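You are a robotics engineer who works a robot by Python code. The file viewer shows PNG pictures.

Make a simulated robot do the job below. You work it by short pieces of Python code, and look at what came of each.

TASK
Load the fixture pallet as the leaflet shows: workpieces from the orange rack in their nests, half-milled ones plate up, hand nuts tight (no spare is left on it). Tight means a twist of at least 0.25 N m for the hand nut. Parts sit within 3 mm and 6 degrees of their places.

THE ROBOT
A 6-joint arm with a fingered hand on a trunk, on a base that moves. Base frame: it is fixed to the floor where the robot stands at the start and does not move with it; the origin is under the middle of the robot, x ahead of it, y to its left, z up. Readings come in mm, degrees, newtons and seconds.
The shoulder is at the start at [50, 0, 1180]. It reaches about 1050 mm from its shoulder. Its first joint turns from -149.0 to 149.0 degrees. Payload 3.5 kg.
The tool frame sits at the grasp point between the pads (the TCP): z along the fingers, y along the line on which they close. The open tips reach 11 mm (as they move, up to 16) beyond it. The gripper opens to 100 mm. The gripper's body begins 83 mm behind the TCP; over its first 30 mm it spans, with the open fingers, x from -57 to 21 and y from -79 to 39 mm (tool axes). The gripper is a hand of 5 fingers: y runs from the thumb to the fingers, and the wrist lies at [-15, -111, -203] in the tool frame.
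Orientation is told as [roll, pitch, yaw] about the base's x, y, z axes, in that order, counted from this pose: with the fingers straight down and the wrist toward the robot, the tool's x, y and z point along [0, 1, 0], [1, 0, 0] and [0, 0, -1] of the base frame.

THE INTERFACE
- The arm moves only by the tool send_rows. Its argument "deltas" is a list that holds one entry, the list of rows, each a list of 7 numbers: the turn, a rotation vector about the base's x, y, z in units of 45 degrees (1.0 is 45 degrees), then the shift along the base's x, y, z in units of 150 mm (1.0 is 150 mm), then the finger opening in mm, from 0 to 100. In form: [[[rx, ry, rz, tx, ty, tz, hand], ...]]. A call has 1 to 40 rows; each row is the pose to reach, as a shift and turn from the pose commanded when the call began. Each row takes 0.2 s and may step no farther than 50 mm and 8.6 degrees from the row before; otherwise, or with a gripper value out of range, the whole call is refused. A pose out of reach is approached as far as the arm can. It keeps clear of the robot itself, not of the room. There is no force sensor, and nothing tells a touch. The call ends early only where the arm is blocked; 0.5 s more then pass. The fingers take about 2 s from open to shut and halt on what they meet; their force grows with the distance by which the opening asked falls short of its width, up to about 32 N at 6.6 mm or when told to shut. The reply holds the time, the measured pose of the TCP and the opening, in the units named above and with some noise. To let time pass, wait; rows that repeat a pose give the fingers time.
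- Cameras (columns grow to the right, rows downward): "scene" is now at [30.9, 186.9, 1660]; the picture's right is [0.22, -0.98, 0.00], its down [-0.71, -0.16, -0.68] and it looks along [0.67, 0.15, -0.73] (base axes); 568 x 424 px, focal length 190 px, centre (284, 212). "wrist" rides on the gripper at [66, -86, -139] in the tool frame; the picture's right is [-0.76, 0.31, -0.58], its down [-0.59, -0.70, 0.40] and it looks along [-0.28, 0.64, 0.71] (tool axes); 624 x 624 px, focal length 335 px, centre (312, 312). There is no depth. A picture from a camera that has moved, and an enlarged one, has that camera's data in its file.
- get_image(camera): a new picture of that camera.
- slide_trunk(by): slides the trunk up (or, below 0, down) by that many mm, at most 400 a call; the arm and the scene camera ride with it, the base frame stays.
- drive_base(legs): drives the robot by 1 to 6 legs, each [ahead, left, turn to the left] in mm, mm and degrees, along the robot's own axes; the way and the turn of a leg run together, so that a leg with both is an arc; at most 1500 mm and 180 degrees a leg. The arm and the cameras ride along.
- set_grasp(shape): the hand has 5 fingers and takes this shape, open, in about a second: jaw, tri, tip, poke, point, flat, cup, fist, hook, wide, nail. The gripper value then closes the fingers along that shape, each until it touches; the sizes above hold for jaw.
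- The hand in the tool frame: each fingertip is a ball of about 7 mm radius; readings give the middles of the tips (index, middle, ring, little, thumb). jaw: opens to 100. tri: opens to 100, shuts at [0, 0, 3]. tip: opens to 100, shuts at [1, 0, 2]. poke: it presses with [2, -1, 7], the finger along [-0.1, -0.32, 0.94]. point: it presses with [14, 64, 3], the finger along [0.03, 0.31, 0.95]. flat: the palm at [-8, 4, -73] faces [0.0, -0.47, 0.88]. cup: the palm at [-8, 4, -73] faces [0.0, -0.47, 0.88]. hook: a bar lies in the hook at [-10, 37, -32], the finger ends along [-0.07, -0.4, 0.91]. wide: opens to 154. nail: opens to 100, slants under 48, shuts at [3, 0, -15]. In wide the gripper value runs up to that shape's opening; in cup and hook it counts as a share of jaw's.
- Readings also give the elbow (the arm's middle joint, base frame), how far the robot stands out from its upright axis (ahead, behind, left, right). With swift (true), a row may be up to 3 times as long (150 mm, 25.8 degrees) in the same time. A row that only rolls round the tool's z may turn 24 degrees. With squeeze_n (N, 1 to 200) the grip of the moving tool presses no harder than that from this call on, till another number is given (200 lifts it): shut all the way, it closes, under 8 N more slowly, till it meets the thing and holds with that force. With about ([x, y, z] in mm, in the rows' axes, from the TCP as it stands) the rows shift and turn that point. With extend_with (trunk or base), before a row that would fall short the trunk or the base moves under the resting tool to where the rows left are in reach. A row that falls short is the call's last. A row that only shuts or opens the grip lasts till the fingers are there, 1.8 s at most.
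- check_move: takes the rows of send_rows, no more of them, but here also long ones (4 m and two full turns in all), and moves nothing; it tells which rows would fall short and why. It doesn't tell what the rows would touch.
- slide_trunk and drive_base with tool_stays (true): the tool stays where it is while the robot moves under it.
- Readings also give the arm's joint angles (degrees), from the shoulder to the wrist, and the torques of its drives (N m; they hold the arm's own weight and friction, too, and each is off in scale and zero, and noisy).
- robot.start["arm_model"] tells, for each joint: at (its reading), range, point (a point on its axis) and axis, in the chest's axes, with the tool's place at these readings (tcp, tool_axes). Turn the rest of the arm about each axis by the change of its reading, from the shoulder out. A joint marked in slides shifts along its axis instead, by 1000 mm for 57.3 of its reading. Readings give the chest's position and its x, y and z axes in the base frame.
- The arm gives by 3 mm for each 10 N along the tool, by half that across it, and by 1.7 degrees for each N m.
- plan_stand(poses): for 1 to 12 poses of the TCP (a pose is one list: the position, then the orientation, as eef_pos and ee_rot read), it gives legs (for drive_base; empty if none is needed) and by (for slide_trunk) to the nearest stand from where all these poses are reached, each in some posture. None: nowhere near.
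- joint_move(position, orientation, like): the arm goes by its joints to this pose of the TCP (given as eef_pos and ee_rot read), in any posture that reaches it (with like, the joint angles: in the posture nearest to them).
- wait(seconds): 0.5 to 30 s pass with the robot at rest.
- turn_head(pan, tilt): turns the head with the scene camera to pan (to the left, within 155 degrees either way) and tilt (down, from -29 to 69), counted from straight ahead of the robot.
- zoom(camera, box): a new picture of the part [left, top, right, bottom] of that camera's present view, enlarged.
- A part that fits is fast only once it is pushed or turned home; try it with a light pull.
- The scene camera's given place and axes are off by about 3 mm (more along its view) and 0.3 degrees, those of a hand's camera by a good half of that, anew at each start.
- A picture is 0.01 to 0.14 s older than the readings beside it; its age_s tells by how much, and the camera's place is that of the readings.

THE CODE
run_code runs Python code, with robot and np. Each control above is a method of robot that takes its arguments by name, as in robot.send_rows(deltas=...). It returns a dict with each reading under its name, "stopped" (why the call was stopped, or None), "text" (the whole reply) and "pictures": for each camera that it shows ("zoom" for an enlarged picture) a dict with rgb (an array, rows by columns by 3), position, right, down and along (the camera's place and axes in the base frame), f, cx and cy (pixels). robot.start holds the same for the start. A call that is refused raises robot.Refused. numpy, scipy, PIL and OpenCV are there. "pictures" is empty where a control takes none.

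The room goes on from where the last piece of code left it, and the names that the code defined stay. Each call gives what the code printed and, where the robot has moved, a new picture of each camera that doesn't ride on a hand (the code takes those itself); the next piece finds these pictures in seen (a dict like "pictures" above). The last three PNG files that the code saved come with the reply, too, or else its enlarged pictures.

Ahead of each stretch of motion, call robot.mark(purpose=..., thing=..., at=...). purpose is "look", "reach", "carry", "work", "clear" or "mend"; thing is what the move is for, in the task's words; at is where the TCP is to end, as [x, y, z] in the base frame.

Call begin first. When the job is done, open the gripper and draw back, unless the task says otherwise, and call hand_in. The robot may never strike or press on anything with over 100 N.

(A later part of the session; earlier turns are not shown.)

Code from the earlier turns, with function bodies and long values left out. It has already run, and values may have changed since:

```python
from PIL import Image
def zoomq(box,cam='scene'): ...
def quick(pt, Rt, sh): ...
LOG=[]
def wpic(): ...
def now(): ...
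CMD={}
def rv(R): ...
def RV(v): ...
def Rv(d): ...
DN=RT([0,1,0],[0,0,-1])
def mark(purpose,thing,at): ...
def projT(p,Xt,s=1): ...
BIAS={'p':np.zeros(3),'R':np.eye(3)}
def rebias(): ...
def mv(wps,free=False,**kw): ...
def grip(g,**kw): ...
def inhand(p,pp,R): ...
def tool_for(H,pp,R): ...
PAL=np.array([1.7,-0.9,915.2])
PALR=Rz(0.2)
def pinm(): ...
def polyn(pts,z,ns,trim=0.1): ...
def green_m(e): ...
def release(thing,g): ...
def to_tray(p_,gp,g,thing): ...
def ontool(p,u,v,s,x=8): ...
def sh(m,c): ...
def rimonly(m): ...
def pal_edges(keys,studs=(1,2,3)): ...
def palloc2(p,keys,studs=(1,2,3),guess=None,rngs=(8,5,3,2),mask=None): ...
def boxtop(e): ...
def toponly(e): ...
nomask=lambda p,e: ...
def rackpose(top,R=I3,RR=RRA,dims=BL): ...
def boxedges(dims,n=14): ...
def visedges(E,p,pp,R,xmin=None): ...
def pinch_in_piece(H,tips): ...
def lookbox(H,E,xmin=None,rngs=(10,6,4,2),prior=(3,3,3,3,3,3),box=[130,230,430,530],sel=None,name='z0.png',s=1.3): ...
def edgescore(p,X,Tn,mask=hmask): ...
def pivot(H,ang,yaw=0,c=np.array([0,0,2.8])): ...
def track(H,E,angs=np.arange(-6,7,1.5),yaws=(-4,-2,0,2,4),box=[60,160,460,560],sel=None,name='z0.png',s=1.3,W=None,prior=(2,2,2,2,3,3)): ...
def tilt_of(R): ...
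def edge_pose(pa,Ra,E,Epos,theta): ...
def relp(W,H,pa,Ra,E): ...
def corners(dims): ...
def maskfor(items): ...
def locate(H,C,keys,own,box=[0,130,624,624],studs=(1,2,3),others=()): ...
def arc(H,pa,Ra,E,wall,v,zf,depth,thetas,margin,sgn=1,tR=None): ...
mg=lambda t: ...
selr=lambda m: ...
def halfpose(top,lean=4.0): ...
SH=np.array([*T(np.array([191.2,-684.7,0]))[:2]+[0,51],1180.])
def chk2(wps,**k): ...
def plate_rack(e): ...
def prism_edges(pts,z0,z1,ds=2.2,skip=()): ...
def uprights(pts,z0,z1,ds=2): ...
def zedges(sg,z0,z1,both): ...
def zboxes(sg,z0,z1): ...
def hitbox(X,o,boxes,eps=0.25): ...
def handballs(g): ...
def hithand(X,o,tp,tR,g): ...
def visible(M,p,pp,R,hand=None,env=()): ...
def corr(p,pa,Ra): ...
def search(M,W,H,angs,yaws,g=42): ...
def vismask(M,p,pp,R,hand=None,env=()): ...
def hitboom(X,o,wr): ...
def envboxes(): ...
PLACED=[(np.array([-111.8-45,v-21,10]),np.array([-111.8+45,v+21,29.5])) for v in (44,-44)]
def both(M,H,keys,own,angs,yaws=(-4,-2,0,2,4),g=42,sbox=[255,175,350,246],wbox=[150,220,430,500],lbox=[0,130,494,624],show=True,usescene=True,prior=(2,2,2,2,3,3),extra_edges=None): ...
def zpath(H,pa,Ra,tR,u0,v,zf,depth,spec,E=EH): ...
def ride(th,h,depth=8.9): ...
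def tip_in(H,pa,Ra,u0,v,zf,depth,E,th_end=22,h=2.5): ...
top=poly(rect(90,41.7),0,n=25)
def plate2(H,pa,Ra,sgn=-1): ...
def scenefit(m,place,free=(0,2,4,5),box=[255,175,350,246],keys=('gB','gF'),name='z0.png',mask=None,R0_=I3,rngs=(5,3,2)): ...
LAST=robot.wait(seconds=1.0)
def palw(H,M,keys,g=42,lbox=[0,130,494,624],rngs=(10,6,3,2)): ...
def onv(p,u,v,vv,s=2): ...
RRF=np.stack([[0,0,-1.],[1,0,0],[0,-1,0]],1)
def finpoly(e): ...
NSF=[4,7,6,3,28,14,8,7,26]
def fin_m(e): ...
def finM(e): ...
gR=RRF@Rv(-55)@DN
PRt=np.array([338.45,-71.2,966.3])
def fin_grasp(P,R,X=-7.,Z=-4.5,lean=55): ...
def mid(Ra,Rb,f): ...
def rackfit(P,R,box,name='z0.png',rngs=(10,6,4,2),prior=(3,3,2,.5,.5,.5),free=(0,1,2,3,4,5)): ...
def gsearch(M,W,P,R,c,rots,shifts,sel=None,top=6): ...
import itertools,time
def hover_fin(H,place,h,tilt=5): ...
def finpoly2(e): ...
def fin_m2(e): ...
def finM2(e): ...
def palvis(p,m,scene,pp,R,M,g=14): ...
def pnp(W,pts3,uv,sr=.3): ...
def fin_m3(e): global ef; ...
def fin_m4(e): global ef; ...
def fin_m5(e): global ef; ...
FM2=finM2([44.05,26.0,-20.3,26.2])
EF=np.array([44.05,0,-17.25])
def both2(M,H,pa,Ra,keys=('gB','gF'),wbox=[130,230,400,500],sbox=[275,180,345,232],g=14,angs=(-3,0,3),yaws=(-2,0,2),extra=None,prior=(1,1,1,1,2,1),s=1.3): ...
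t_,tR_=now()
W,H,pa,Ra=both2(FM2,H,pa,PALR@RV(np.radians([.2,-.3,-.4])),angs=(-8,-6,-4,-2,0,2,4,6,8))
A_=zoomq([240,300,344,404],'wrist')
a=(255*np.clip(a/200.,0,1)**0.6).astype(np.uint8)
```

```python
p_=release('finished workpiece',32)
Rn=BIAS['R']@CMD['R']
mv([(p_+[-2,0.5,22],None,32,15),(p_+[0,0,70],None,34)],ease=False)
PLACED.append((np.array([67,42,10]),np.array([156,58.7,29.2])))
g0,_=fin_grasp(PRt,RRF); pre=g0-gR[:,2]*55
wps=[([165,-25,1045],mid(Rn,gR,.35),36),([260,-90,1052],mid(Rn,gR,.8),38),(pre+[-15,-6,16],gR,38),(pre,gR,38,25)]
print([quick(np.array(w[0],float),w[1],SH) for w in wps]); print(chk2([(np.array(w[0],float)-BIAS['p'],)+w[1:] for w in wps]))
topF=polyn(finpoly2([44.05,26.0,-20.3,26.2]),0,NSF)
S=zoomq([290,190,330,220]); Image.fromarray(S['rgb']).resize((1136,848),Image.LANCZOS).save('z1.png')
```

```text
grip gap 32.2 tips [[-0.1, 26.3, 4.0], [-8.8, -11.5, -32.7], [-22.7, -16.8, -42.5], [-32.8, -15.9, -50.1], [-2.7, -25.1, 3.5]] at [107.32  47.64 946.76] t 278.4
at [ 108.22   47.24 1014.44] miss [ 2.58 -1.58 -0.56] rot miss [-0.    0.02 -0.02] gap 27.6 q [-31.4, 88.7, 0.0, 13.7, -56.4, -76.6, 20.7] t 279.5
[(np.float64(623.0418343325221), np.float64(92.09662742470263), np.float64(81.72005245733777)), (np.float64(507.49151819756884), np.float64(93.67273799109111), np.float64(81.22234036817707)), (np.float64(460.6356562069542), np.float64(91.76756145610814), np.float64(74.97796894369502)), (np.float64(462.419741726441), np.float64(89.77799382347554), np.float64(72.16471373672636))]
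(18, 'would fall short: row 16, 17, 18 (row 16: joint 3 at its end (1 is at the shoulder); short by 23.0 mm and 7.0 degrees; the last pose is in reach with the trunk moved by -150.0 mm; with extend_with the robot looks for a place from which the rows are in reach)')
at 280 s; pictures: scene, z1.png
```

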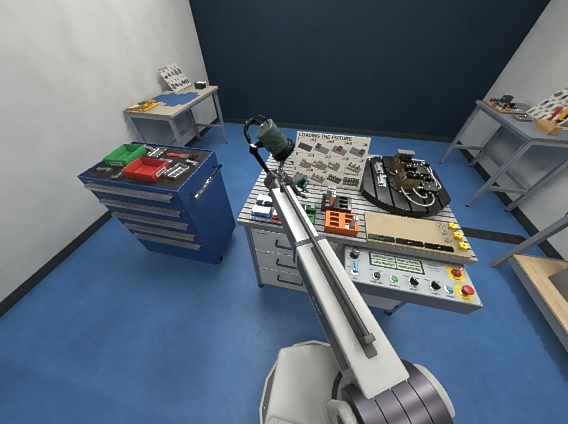

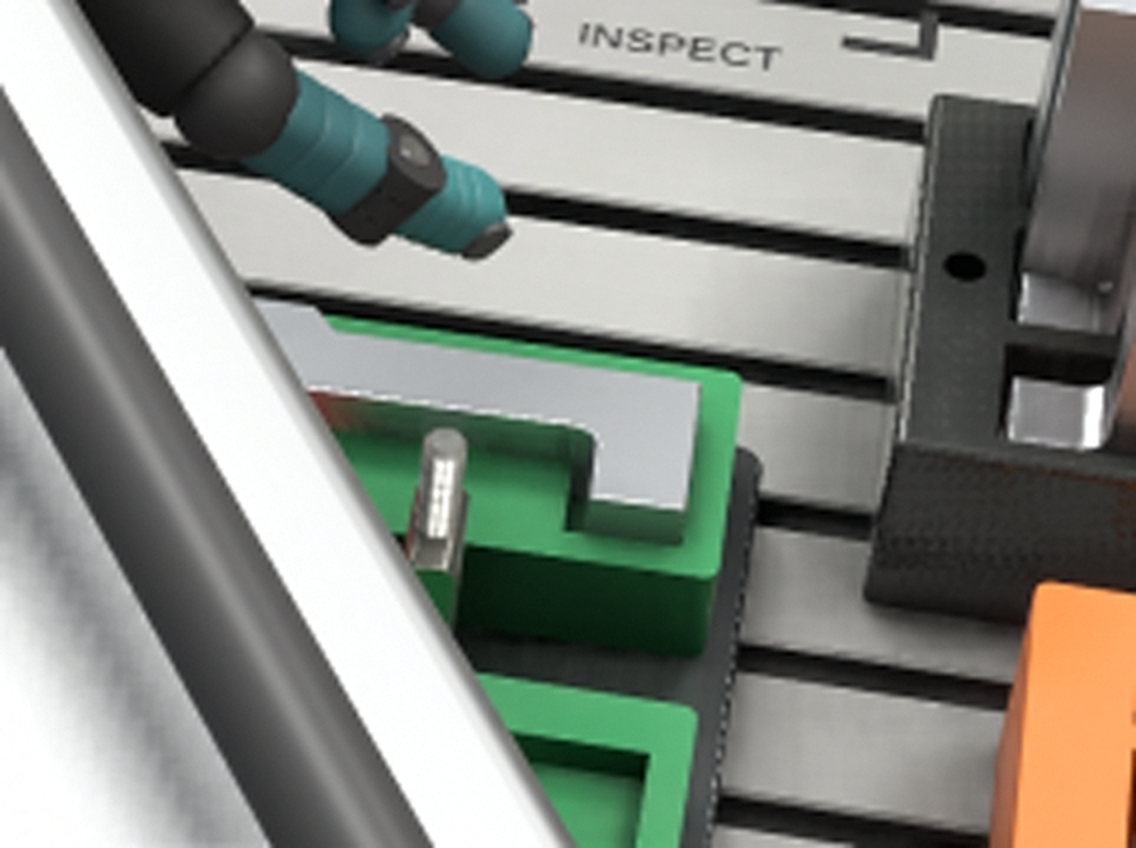

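```python
g0,_=fin_grasp(PRt,RRF,X=-11.5); Rp=RRF@Rv(-66)@DN; pre=g0+[0,-28,46]
wps=[([165,-25,1045],mid(Rn,Rp,.35),36),([260,-85,1052],mid(Rn,Rp,.8),38),(pre+[-15,-4,14],Rp,38),(pre,Rp,38,25)]
print([quick(np.array(w[0],float),w[1],SH) for w in wps],quick(g0,gR,SH),quick(g0+[0,-12,17],RRF@Rv(-57)@DN,SH),quick(g0+[0,0,55],gR,SH)); c_=chk2([(np.array(w[0],float)-BIAS['p'],)+w[1:] for w in wps]); print(c_)
if 'every' in c_[1]:
    mark('reach','finished workpiece in the orange rack',g0)
    mv(wps)
    print(scenefit(topF,[111.75,44.5,29.45],name='z1.png',keys=('gF','rF','rB')))
    FM=FM2
    c=projT(wpic(),PRt+[6,8,10]); print(c)
    W,pp,R=rackfit(PRt+[0.5,-0.7,0],RRF,[int(c[0]-115),int(c[1]-115),int(c[0]+115),int(c[1]+115)],rngs=(12,8,5,3,2))
```

```text
[(np.float64(638.3586686858545), np.float64(92.25568352689125), np.float64(85.26242718116018)), (np.float64(541.9535631017006), np.float64(95.00328629646734), np.float64(88.26077351914557)), (np.float64(498.65912226295745), np.float64(94.52247534159189), np.float64(83.87934823077167)), (np.float64(498.1088031372016), np.float64(92.9136548214172), np.float64(81.49111864560481))] (np.float64(494.93724508332406), np.float64(85.09197168247043), np.float64(68.33982923085443)) (np.float64(487.3167649113064), np.float64(87.53620753553578), np.float64(71.4464212207749)) (np.float64(493.28482043367234), np.float64(91.47004551077677), np.float64(72.70626244523483))
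(17, 'every row is in reach')
at [ 345.36  -99.47 1026.05] miss [ 0.91 -2.64  0.08] rot miss [ 0.26 -0.13  0.14] gap 31.2 q [-12.9, 92.8, 0.0, 1.0, -42.0, -81.2, 113.1] t 283.5
off [ 0.26 -0.   -0.53] rot [-0.   -0.37 -0.13]
[ 0.26 -0.   -0.53]
[234.35 392.61]
fit [339.89 -72.64 963.98] rot [-0.01  0.04  0.13] extra [] inl 101/255 med 0.22
piece [339.89 -72.64 963.98] [-0.01  0.04  0.13]
at 285 s; pictures: scene, z1.png, z0.png
```

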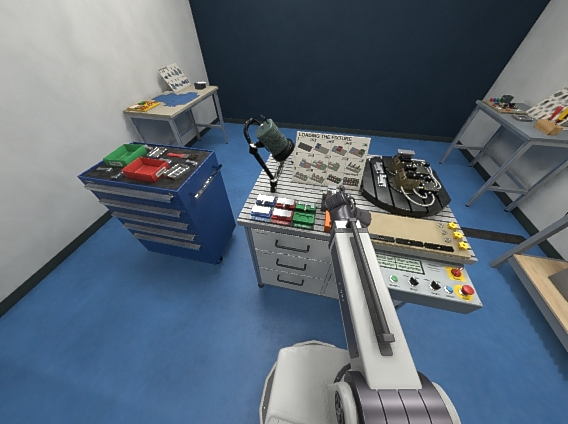

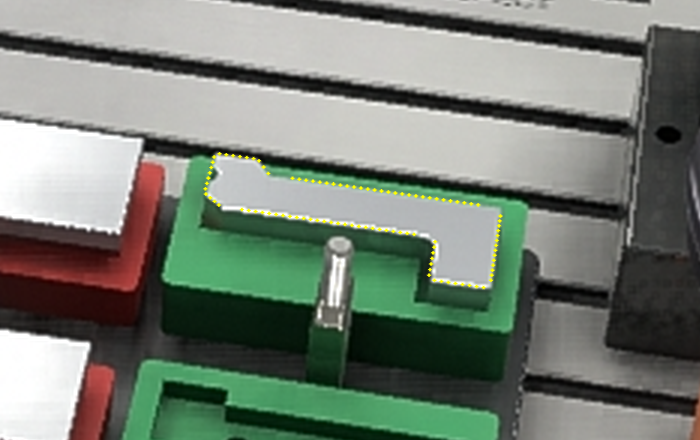

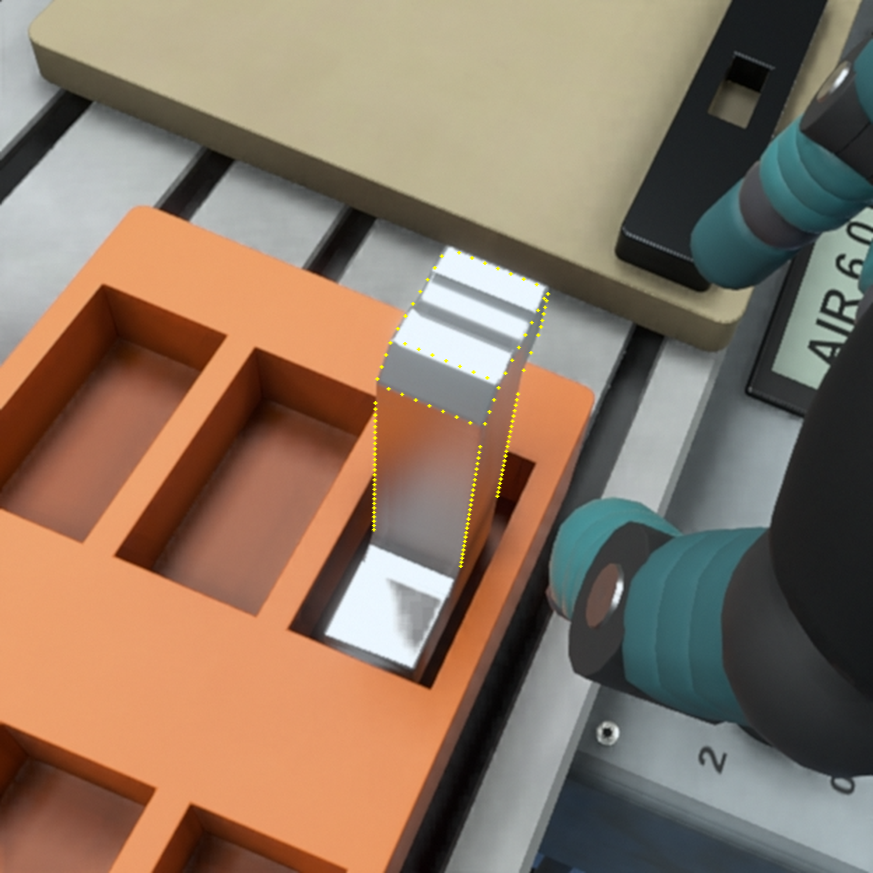

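```python
print(LAST['text'][:1500])
W_=zoomq([250,250,520,520],'wrist'); Image.fromarray(W_['rgb']).save('a.png')
```

```text
clock: 283.5
eef_pos: [777.7, -454.0, 1026.5]
ee_rot: [24.4, -0.2, -68.2]
finger_gap: 31.2
shape: tip
fingertips: [[0.9, 26.0, 3.5], [-9.5, -11.6, -32.3], [-23.4, -16.7, -40.6], [-32.8, -16.0, -49.2], [0.3, -27.1, 2.7]]
joint angles: [-12.9, 92.8, 0.0, 1.0, -42.0, -81.2, 113.1]
joint torques: [-0.31, 14.05, 1.73, 0.97, -0.94, -0.12, 0.05]
elbow: [568.2, -444.1, 1200.5]
joints allow a turn about the tool's z of: [80.0, 0.0]
trunk travel left (down, up): [-675.0, 35.0]
robot x, y, heading: [189.4, -687.2, 21.6]
stands out: [646.0, 310.0, 310.0, 310.0]
chest position: [190.6, -684.1, 1180.0]
chest axes: [[0.9303, 0.3669, 0.0008], [-0.3669, 0.9303, -0.0008], [-0.001, 0.0005, 1.0]]
head pan, tilt: [12.5, 46.9]
at 287 s; pictures: a.png
```

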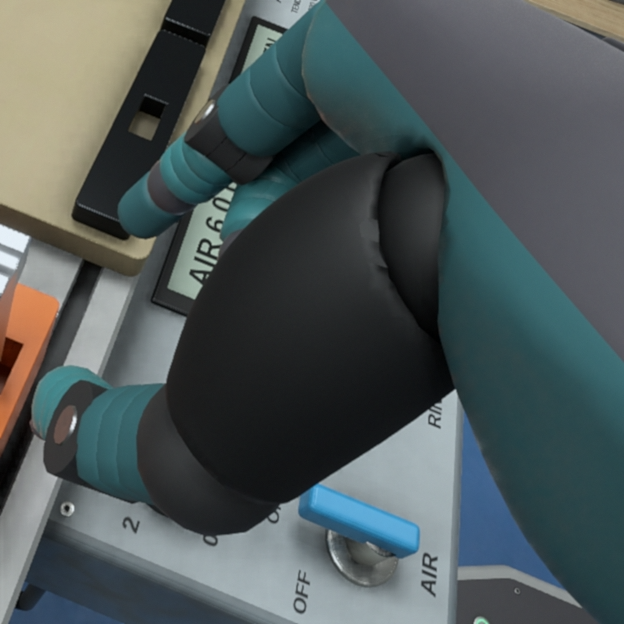

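```python
W_=zoomq([250,385,354,489],'wrist'); a=np.array(Image.fromarray(W_['rgb']).resize((800,800),Image.LANCZOS))
Image.fromarray(a).save('a.png')
print([ (l[0]['clock'],l[0]['finger_gap'],l[0]['fingertips'][0],l[0]['fingertips'][4]) for l in LOG[-12:]])
```

```text
[(257.9, 54.1, [0.6, 34.4, 4.1], [-1.3, -35.4, 3.3]), (261.8, 36.9, [-0.3, 26.7, 4.1], [-0.4, -27.4, 3.1]), (263.6, 31.1, [0.9, 23.5, 3.8], [0.7, -25.3, 2.9]), (265.5, 10.8, [0.8, 14.2, 2.5], [-0.2, -11.7, 2.0]), (272.3, 10.4, [0.8, 14.2, 2.5], [0.3, -11.2, 2.6]), (273.6, 10.4, [0.8, 14.2, 2.5], [0.3, -11.2, 2.6]), (274.7, 10.3, [0.8, 14.2, 2.5], [0.0, -10.8, 2.1]), (276.0, 10.5, [0.8, 14.2, 2.5], [0.0, -10.8, 2.1]), (276.9, 10.6, [0.8, 14.2, 2.5], [-1.6, -10.4, 2.1]), (278.4, 32.2, [-0.1, 26.3, 4.0], [-2.7, -25.1, 3.5]), (279.5, 27.6, [-0.4, 23.5, 4.1], [-0.1, -25.4, 2.8]), (283.5, 31.2, [0.9, 26.0, 3.5], [0.3, -27.1, 2.7])]
at 289 s; pictures: a.png
```

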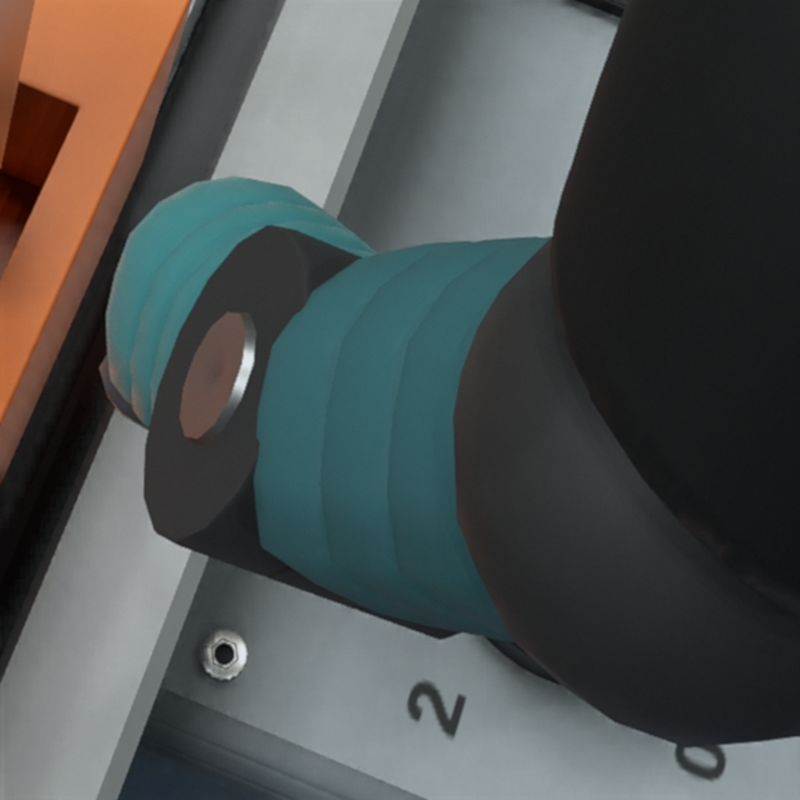

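```python
r=robot.wait(seconds=0.5); print(r['finger_gap'],r['fingertips'],r['clock'])
S=zoomq([300,180,370,232]); Image.fromarray(S['rgb']).resize((1136,848),Image.LANCZOS).save('z1.png')
```

```text
31.2 [[0.9, 26.0, 3.5], [-9.5, -11.6, -32.3], [-23.4, -16.7, -40.6], [-32.8, -16.0, -49.2], [0.3, -27.1, 2.7]] 292.0
at 292 s; pictures: scene, z1.png
```

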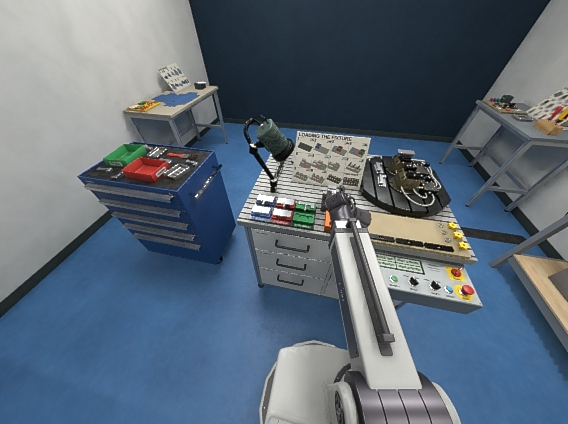

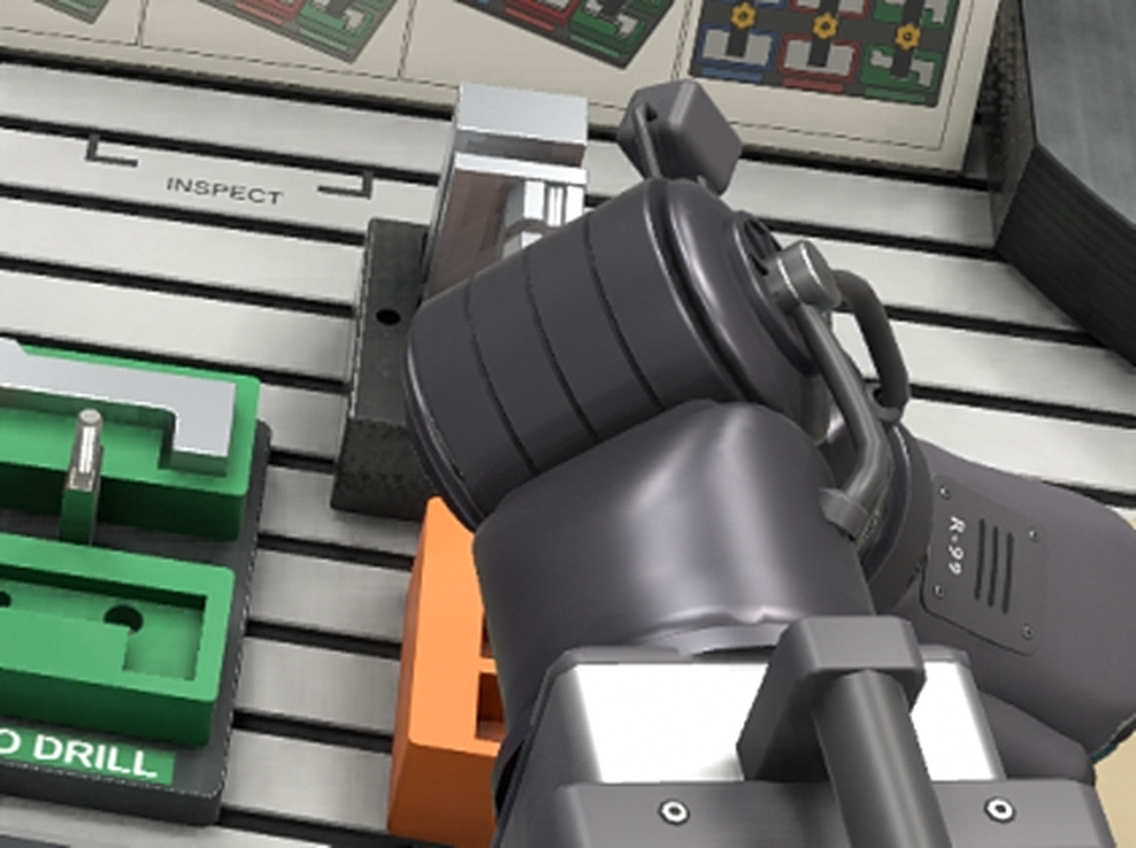

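```python
rebias()
P_=np.array([339.3,-72.6,965.0])
g0,tR=fin_grasp(P_,RRF,X=-11.5,Z=-5.2); g0=g0+[-1.3,0,0]
mv([(g0+[0,-11.5,17],RRF@Rv(-57)@DN,36,18),(g0,tR,33,12)],astep=5)
grip(0); robot.wait(seconds=1.0)
W=zoomq([170,200,430,460],'wrist'); c=g0+tR[:,2]*3
res=gsearch(FM,W,P_,RRF,c,[np.array(x,float) for x in itertools.product((-3,0,3),(-3,0,3),(-4,0,4))],[np.array(x,float) for x in itertools.product((-2,0,2,4),(-2,0,2),(-2,0,2))])
print(res[0][:3])
W,pp1,R1=rackfit(res[0][3],res[0][4],[170,200,430,460],rngs=(6,4,3,2),prior=(3,3,3,3,3,3))
H=inhand(W,pp1,R1); print('pinch',*pinch_in_piece(H,LAST['fingertips']),LAST['finger_gap'],'lean',np.degrees(rv(H[1].T@DN)))
```

```text
at [345.38 -69.43 979.39] miss [1.38 0.1  0.72] rot miss [ 0.05  0.08 -0.32] gap 29.0 q [-13.0, 85.0, 0.0, 1.0, -47.8, -68.6, 126.8] t 296.2
grip gap 13.3 tips [[0.7, 14.5, 3.7], [-8.9, -13.4, -35.1], [-23.1, -17.4, -41.9], [-32.5, -15.5, -50.0], [-0.2, -12.9, 2.4]] at [345.06 -69.04 979.45] t 297.5
(np.float64(21.40512021563729), array([ 0., -3.,  4.]), array([2., 2., 2.]))
fit [343.62 -70.64 966.28] rot [-0.48 -0.79  5.37] extra [] inl 85/255 med 0.30
piece [343.62 -70.64 966.28] [-0.37 -3.77  9.38]
pinch [-9.61 16.96 -1.38] [-12.02 -10.2   -4.5 ] 13.3 lean [  7.05 -54.45  -8.23]
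at 298 s; pictures: scene, z0.png
```

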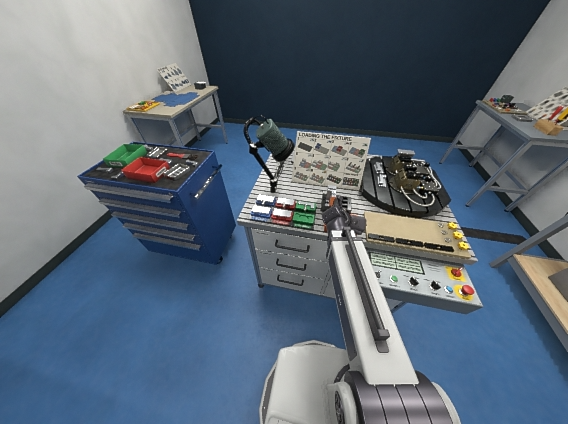

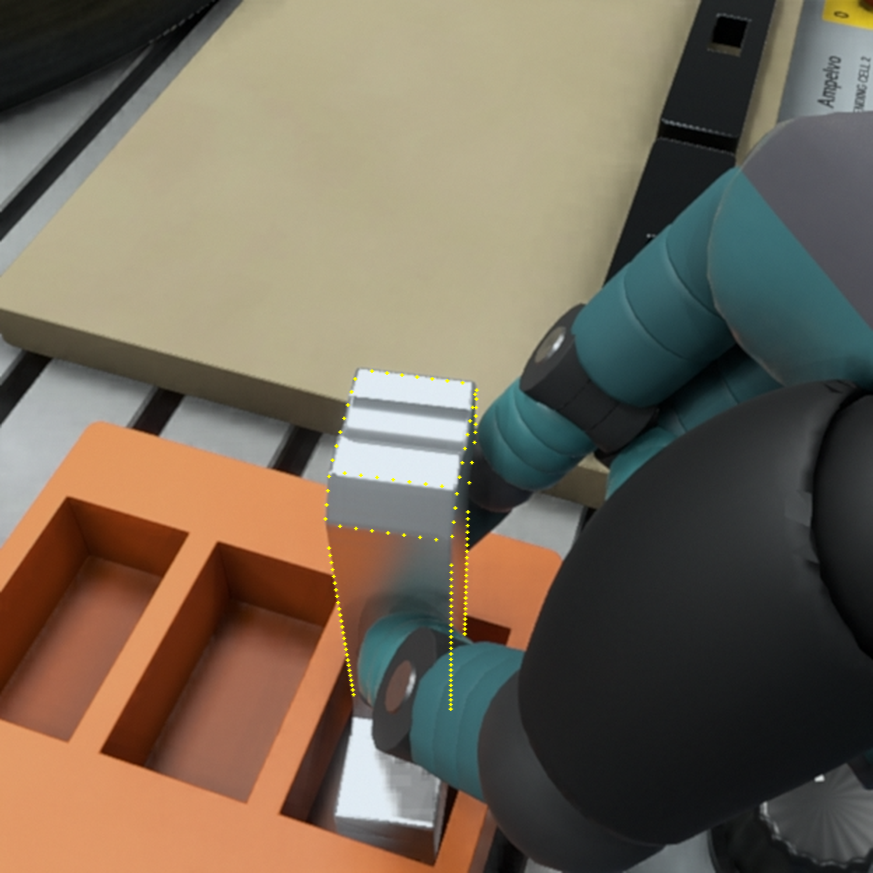

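```python
r=robot.wait(seconds=0.5); LAST=r; print(r['finger_gap'],r['fingertips'],r['joint torques'])
W,pp1,R1=rackfit(pp1,R1,[210,270,370,430],rngs=(8,6,4,3,2),prior=(3,3,3,3,3,3))
H=inhand(W,pp1,R1); print('pinch',*pinch_in_piece(H,LAST['fingertips']),LAST['finger_gap'],'lean',np.degrees(rv(H[1].T@DN)))
```

```text
18.2 [[3.2, 14.2, 2.5], [-8.0, -15.6, -49.0], [-23.2, -19.0, -55.4], [-32.1, -17.4, -61.8], [-0.1, -12.1, 2.0]] [0.39, 14.0, 1.83, -2.28, -0.97, -0.01, 0.03]
fit [343.33 -70.67 966.64] rot [-0.54  0.36 -0.44] extra [] inl 85/255 med 0.29
piece [343.33 -70.67 966.64] [-0.88 -3.37  8.95]
pinch [-11.74  17.24  -2.72] [-11.85  -9.24  -4.02] 18.2 lean [  6.85 -53.95  -7.64]
at 299 s; pictures: scene, z0.png
```

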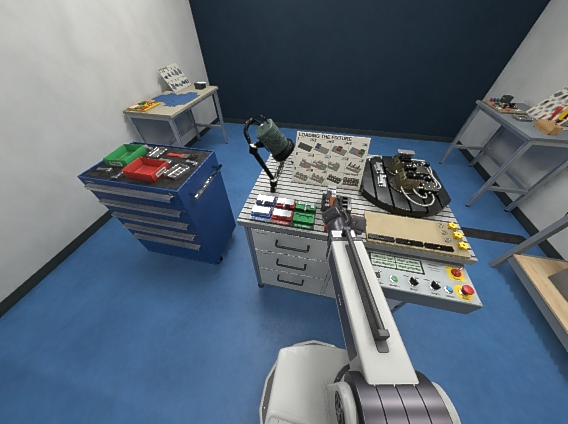

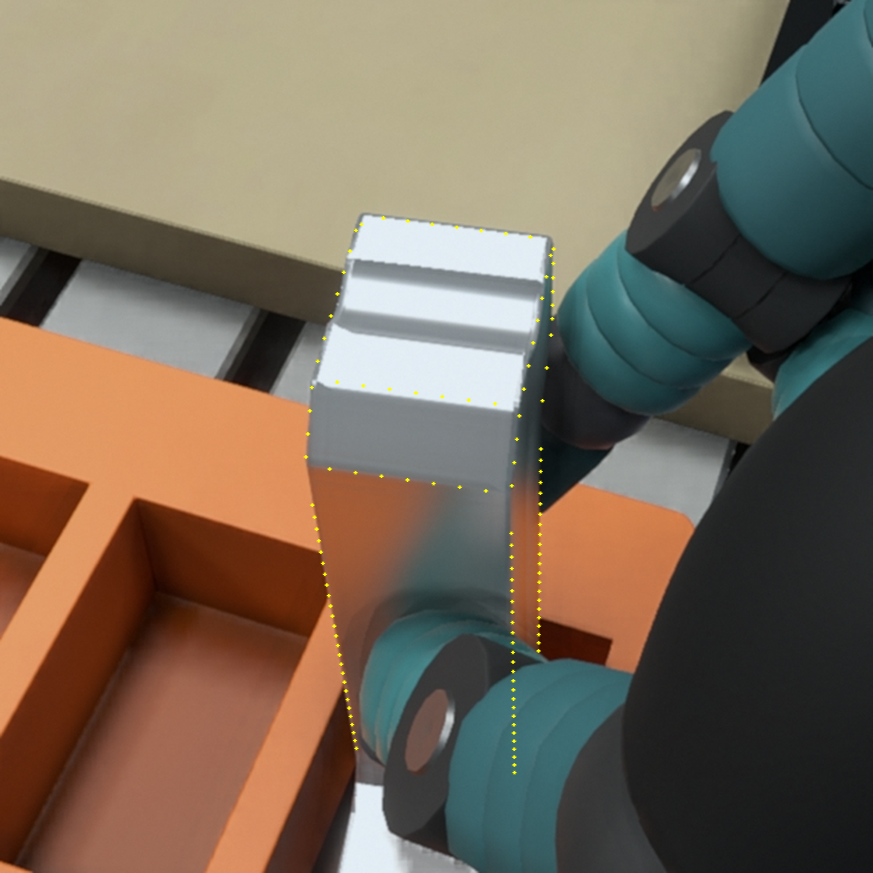

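```python
mark('mend','finished workpiece in the orange rack',g0-[0,0,5])
grip(34)
W=zoomq([170,200,430,460],'wrist'); c=g0+tR[:,2]*3
res=gsearch(FM,W,P_,RRF,np.array([345,-62,930.]),[np.array(x,float) for x in itertools.product((0,),(0,),(0,3,6,9))],[np.array(x,float) for x in itertools.product((-2,0,2,4,6),(-2,0,2,4),(-2,0,2))])
print(res[0][:3])
W,pp1,R1=rackfit(res[0][3],res[0][4],[170,200,430,460],rngs=(6,4,3,2),prior=(3,3,1,.5,.5,3))
H=inhand(W,pp1,R1); print('pinch',*pinch_in_piece(H,LAST['fingertips']),LAST['finger_gap'],'lean',np.degrees(rv(H[1].T@DN)))
```

```text
grip gap 32.0 tips [[-0.1, 24.3, 4.0], [-8.0, -12.2, -32.3], [-23.6, -17.0, -41.8], [-33.4, -14.7, -50.7], [0.6, -25.2, 3.3]] at [345.06 -69.13 979.68] t 300.7
(np.float64(30.231874198097678), array([0., 0., 6.]), array([ 4.,  2., -2.]))
fit [343.89 -71.68 964.95] rot [ 0.53 -1.17  0.31] extra [] inl 93/255 med 0.27
piece [343.89 -71.68 964.95] [ 0.47 -1.2   6.31]
pinch [-10.79  26.07  -1.88] [-12.84 -23.05  -7.77] 32.0 lean [  5.5  -55.37  -4.36]
at 301 s; pictures: scene, z0.png
```

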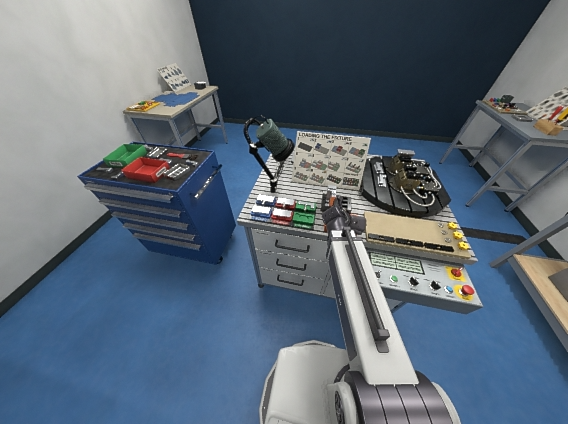

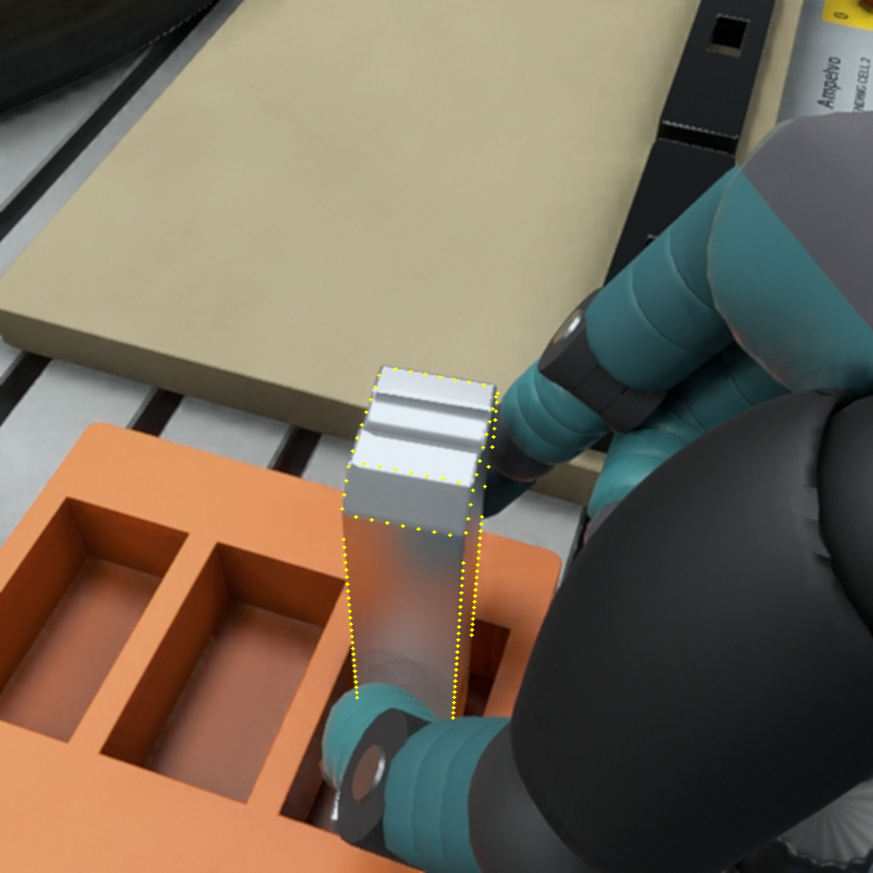

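```python
rebias()
Rr=RV([0,0,np.radians(5.0)])@RRF
tR=Rr@Rv(-57)@DN; c=pp1+R1@np.array([-8.0,5.9,-5.4]); g0=c-tR@np.array([0.5,2.8,3.0])
print(g0,quick(g0,tR,SH),quick(g0+[0,0,55],tR,SH))
if quick(g0+[0,0,55],tR,SH)[0]>483:
    mv([(g0,tR,None,4)],astep=3,ease=False)
    grip(0); LAST=robot.wait(seconds=1.0); print(LAST['finger_gap'],LAST['fingertips'])
    W=zoomq([170,200,430,460],'wrist')
    res=gsearch(FM,W,pp1,R1,c,[np.array(x,float) for x in itertools.product((-3,0,3),(-3,0,3),(-4,0,4))],[np.array(x,float) for x in itertools.product((-2,0,2),(-2,0,2),(-2,0,2))])
    print(res[0][:3])
    W,pp1,R1=rackfit(res[0][3],res[0][4],[170,200,430,460],rngs=(6,4,3,2),prior=(3,3,3,3,3,3))
    H=inhand(W,pp1,R1); print('pinch',*pinch_in_piece(H,LAST['fingertips']),LAST['finger_gap'],'lean',np.degrees(rv(H[1].T@DN)),np.degrees(rv(H[1].T@(Rv(-57)@DN).T)))
```

```text
[346.39 -68.03 975.36] (np.float64(489.46686085494804), np.float64(85.01153262162266), np.float64(64.97306697337643)) (np.float64(487.7714841802337), np.float64(91.46121560291327), np.float64(69.582312210655))
at [346.59 -67.68 976.95] miss [0.2  0.35 1.59] rot miss [-0.17 -0.1   0.15] gap 30.2 q [-11.7, 85.1, 0.0, 0.7, -45.4, -65.3, 120.0] t 301.5
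grip gap 17.3 tips [[1.0, 14.7, 2.8], [-7.6, -13.3, -38.3], [-23.1, -17.9, -45.5], [-32.6, -16.4, -54.6], [-0.1, -11.8, 2.0]] at [346.64 -67.53 977.02] t 303.2
15.9 [[1.0, 14.7, 2.8], [-8.3, -15.8, -49.7], [-22.9, -19.9, -54.7], [-32.6, -17.5, -63.4], [-0.2, -9.9, 1.7]]
(np.float64(24.456335926291583), array([0., 0., 4.]), array([2., 2., 0.]))
fit [345.74 -71.21 966.79] rot [-1.34  0.14 -0.  ] extra [] inl 88/255 med 0.33
piece [345.74 -71.21 966.79] [-0.81 -0.92 10.32]
pinch [-8.25 16.58 -4.31] [-8.88 -8.06 -4.94] 15.9 lean [  4.35 -56.22  -3.37] [ 5.22  0.74 -0.85]
at 304 s; pictures: scene, z0.png
```

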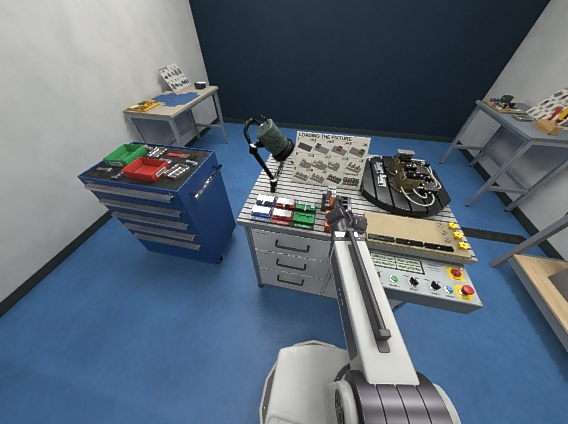

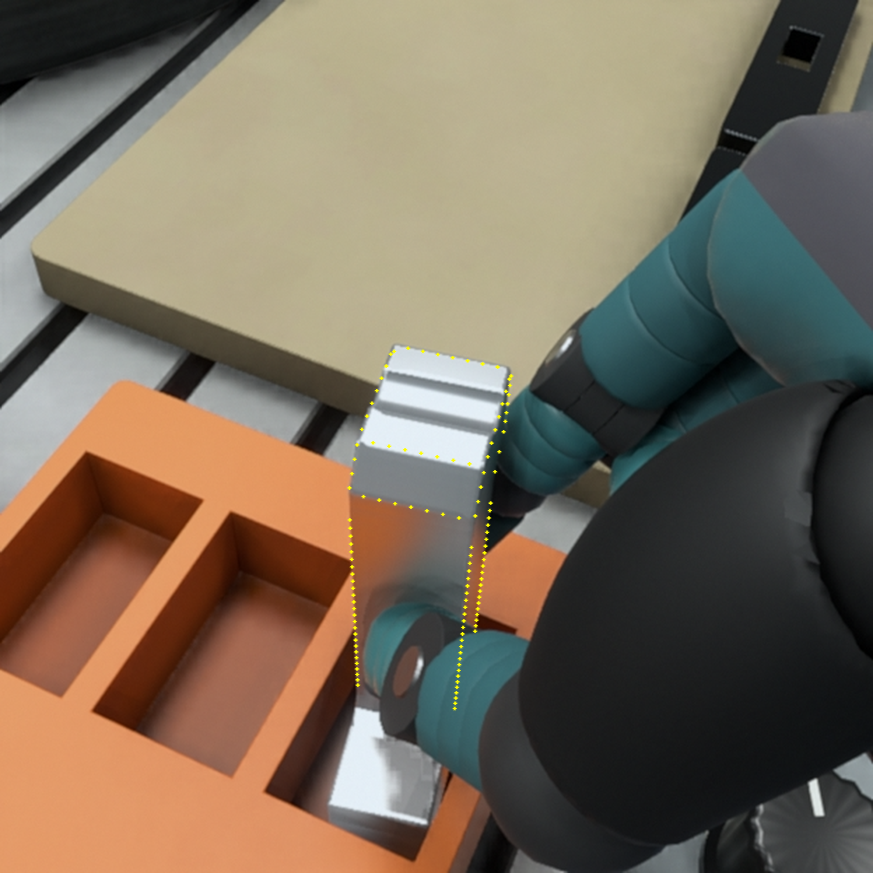

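```python
rebias()
Hr=H; H0=(H[0],RV(rv(H[1]@(Rv(-56)@DN).T.T@np.eye(3))*0)@H[1])
# expect the roll to relax by half
Rt_=H[1].T; Rnom=Rv(-56)@DN; Rmid=mid(Rt_,Rnom,.7); cp=H[1].T@(np.array([0.5,2.8,2.5])-H[0])
H0=(np.array([0.5,2.8,2.5])-Rmid.T@cp,Rmid.T)
pl=np.array([111.75,-43.5,29.4])
th,tRh=tool_for(H0,*edge_pose(PAL+[2,1.5,1],PALR,EF,[111.75+44.64-1.6,-43.5,19.5+9],-7)); print(th,np.degrees(rv(tRh@DN.T)),quick(th,tRh,SH))
t_=CMD['p']+BIAS['p']; Rn=BIAS['R']@CMD['R']
wps=[(t_+[0,0,15],None,0,12),(t_+[0,2,55],None,0,25),([235,-55,1040],mid(Rn,tRh,.55),0),([125,-48,1015],tRh,0),(th+[0,-2,18],tRh,0,25),(th,tRh,0,15)]
c_=chk2([(np.array(w[0],float)-BIAS['p'],)+w[1:] for w in wps],astep=6); print(c_)
if 'every' in c_[1]:
    mark('carry','finished workpiece to the front green nest',th-[0,0,20])
    mv(wps,astep=6)
    Wl=zoomq([100,200,440,540],'wrist'); Image.fromarray(Wl['rgb']).resize((1000,1000),Image.LANCZOS).save('a.png'); print(LAST['fingertips'])
```

```text
[106.5  -40.71 965.38] [  1.32 -49.07  -0.89] (np.float64(651.3173488323635), np.float64(83.53896915119724), np.float64(78.83930409995372))
(26, 'every row is in reach')
at [106.23 -40.91 963.33] miss [-0.27 -0.2  -2.06] rot miss [-0.    0.06 -0.14] gap 15.6 q [-36.1, 83.4, 0.0, 9.9, -60.1, -78.5, 30.0] t 309.9
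[[1.0, 14.7, 2.8], [-7.6, -15.5, -50.1], [-22.9, -19.9, -54.7], [-32.6, -17.5, -63.4], [1.8, -9.6, 2.0]]
at 310 s; pictures: scene, a.png
```

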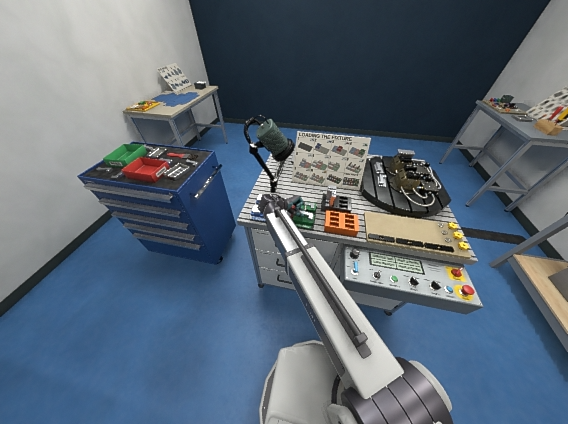

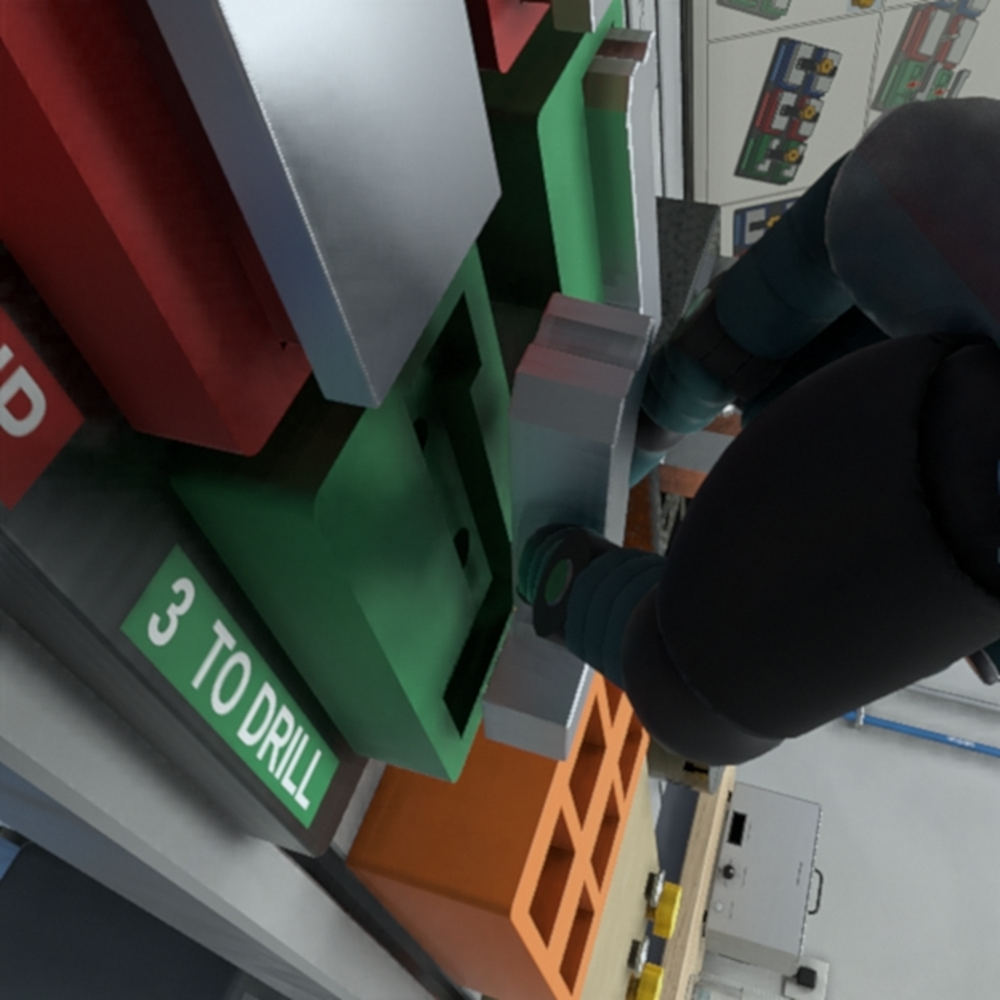

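```python
pts3=np.array([[67.12,-22.7,19.5],[134.31,-64.45,19.5],[156.38,-64.45,19.5]])
uv=np.array([[464,293],[443,702],[461,740]])*0.624
pa,Ra=pnp(Wl,pts3,uv,.1)
sh_=lambda m,c:np.hstack([m[:,:3]+np.array(c),m[:,3:]])
ext=np.vstack([sh_(top,[0.3,-43.8,29.9])])
W,H,pa,Ra=both2(FM2,H0,pa,Ra,wbox=[110,190,420,500],sbox=[275,190,345,242],angs=(-6,-4,-2,0,2,4,6),yaws=(-6,-3,0,3,6),keys=('gF','gB','rF'),extra=ext,prior=(2,2,2,3,3,3)); relp(W,H,pa,Ra,EF)
```

```text
[ 1.42 -1.96  3.2   0.01  0.03  0.01] [[-0.27  0.19]
 [-0.73 -1.86]
 [ 1.13  1.79]]
fit [113.68 -42.43 962.02] rot [ 2.11  1.78 -3.81] extra [] inl 165/510 med 0.31
search -2 -3 pal [ 1.74 -0.62  2.5 ] [-0.23 -0.09 -0.4 ] pinch [-7.32 17.24 -4.6 ] [-7.75 -7.07 -5.44] lean [  2.15 -55.8    0.74]
edge at [153.47 -43.06  24.39] centre [111.84 -41.92  46.82] rot(zyx) [-1.6   6.92  0.08]
at 310 s; pictures: z0.png
```

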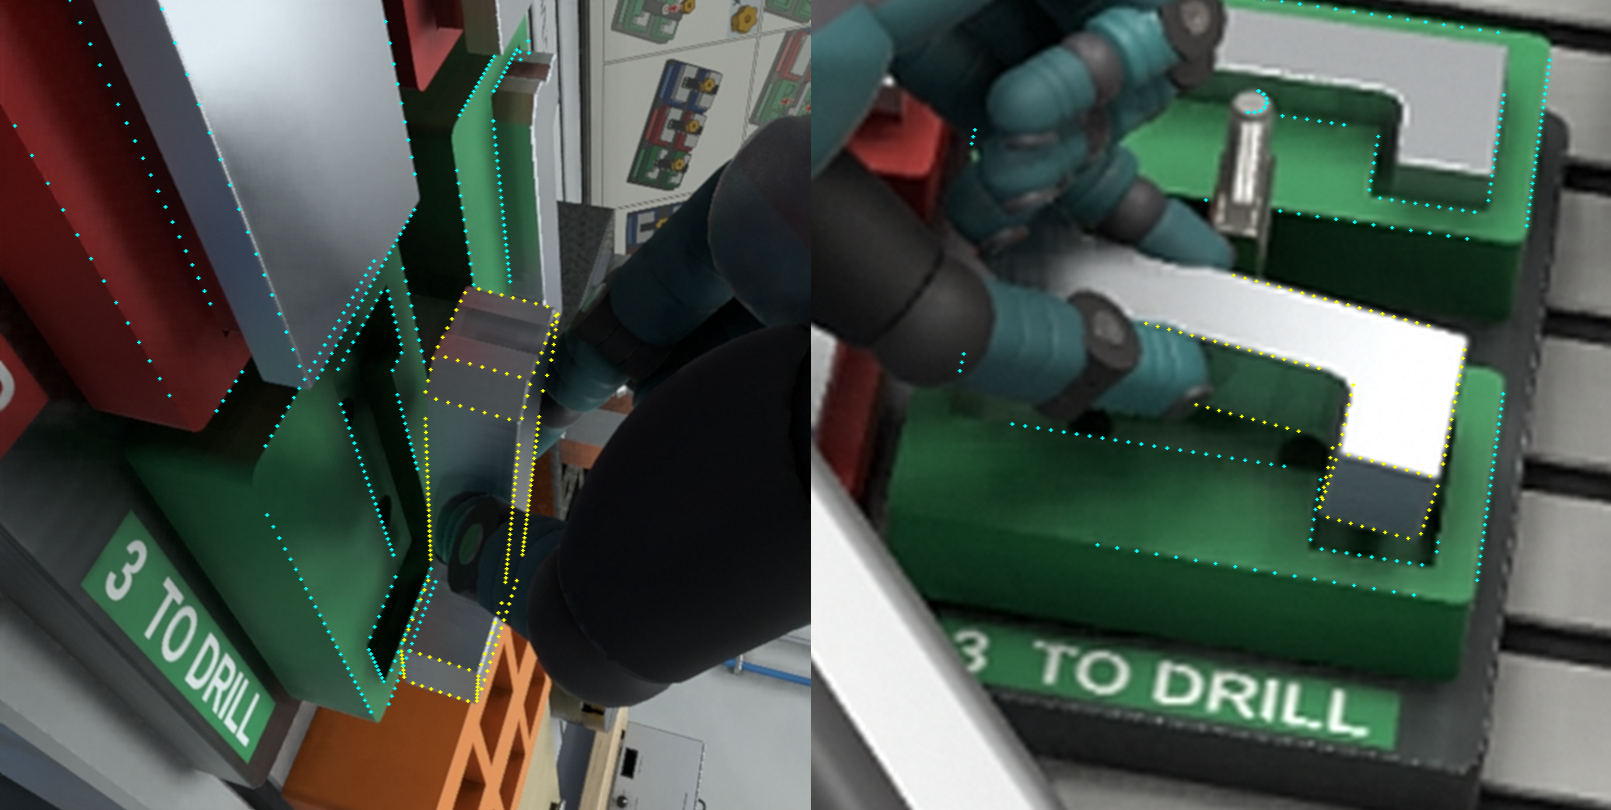

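```python
rebias()
Ra2=Ra
pp_,R_=edge_pose(pa,Ra,EF,[111.75+44.64-1.7,-43.5+0.55,19.5+2.0],-7.0)
e_=pp_+R_@EF; R_=RV([0,0,np.radians(0.3)])@R_; pp_=e_-R_@EF
t1,tR1=tool_for(H,pp_,R_)
mv([(t1,tR1,None,2),(t1-[0,0,0.5],tR1,None,0.5),(t1-[0,0,6.5],tR1,None,3)],astep=1.2,ease=False)
W,H,pa,Ra=both2(FM2,H,pa,Ra,wbox=[110,190,420,500],sbox=[275,190,345,242],angs=(-6,-4,-2,0,2,4),keys=('gF','gB','rF'),extra=ext); relp(W,H,pa,Ra,EF)
```

```text
at [107.65 -41.64 953.85] miss [ 0.28  0.84 -0.15] rot miss [ 0.14 -0.18 -0.22] gap 15.5 q [-36.1, 82.4, 0.0, 9.5, -60.4, -76.5, 29.9] t 311.3
fit [115.08 -43.91 953.09] rot [ 0.3  -0.36 -0.79] extra [] inl 139/510 med 0.37
search 0 -2 pal [2.06 0.49 2.22] [-0.24 -0.21 -0.49] pinch [-7.26 17.52 -4.67] [-7.83 -8.5  -5.27] lean [  3.14 -55.39  -0.22]
edge at [155.04 -43.31  15.76] centre [113.23 -43.4   37.89] rot(zyx) [ 0.57  6.52 -1.08]
at 311 s; pictures: scene, z0.png
```

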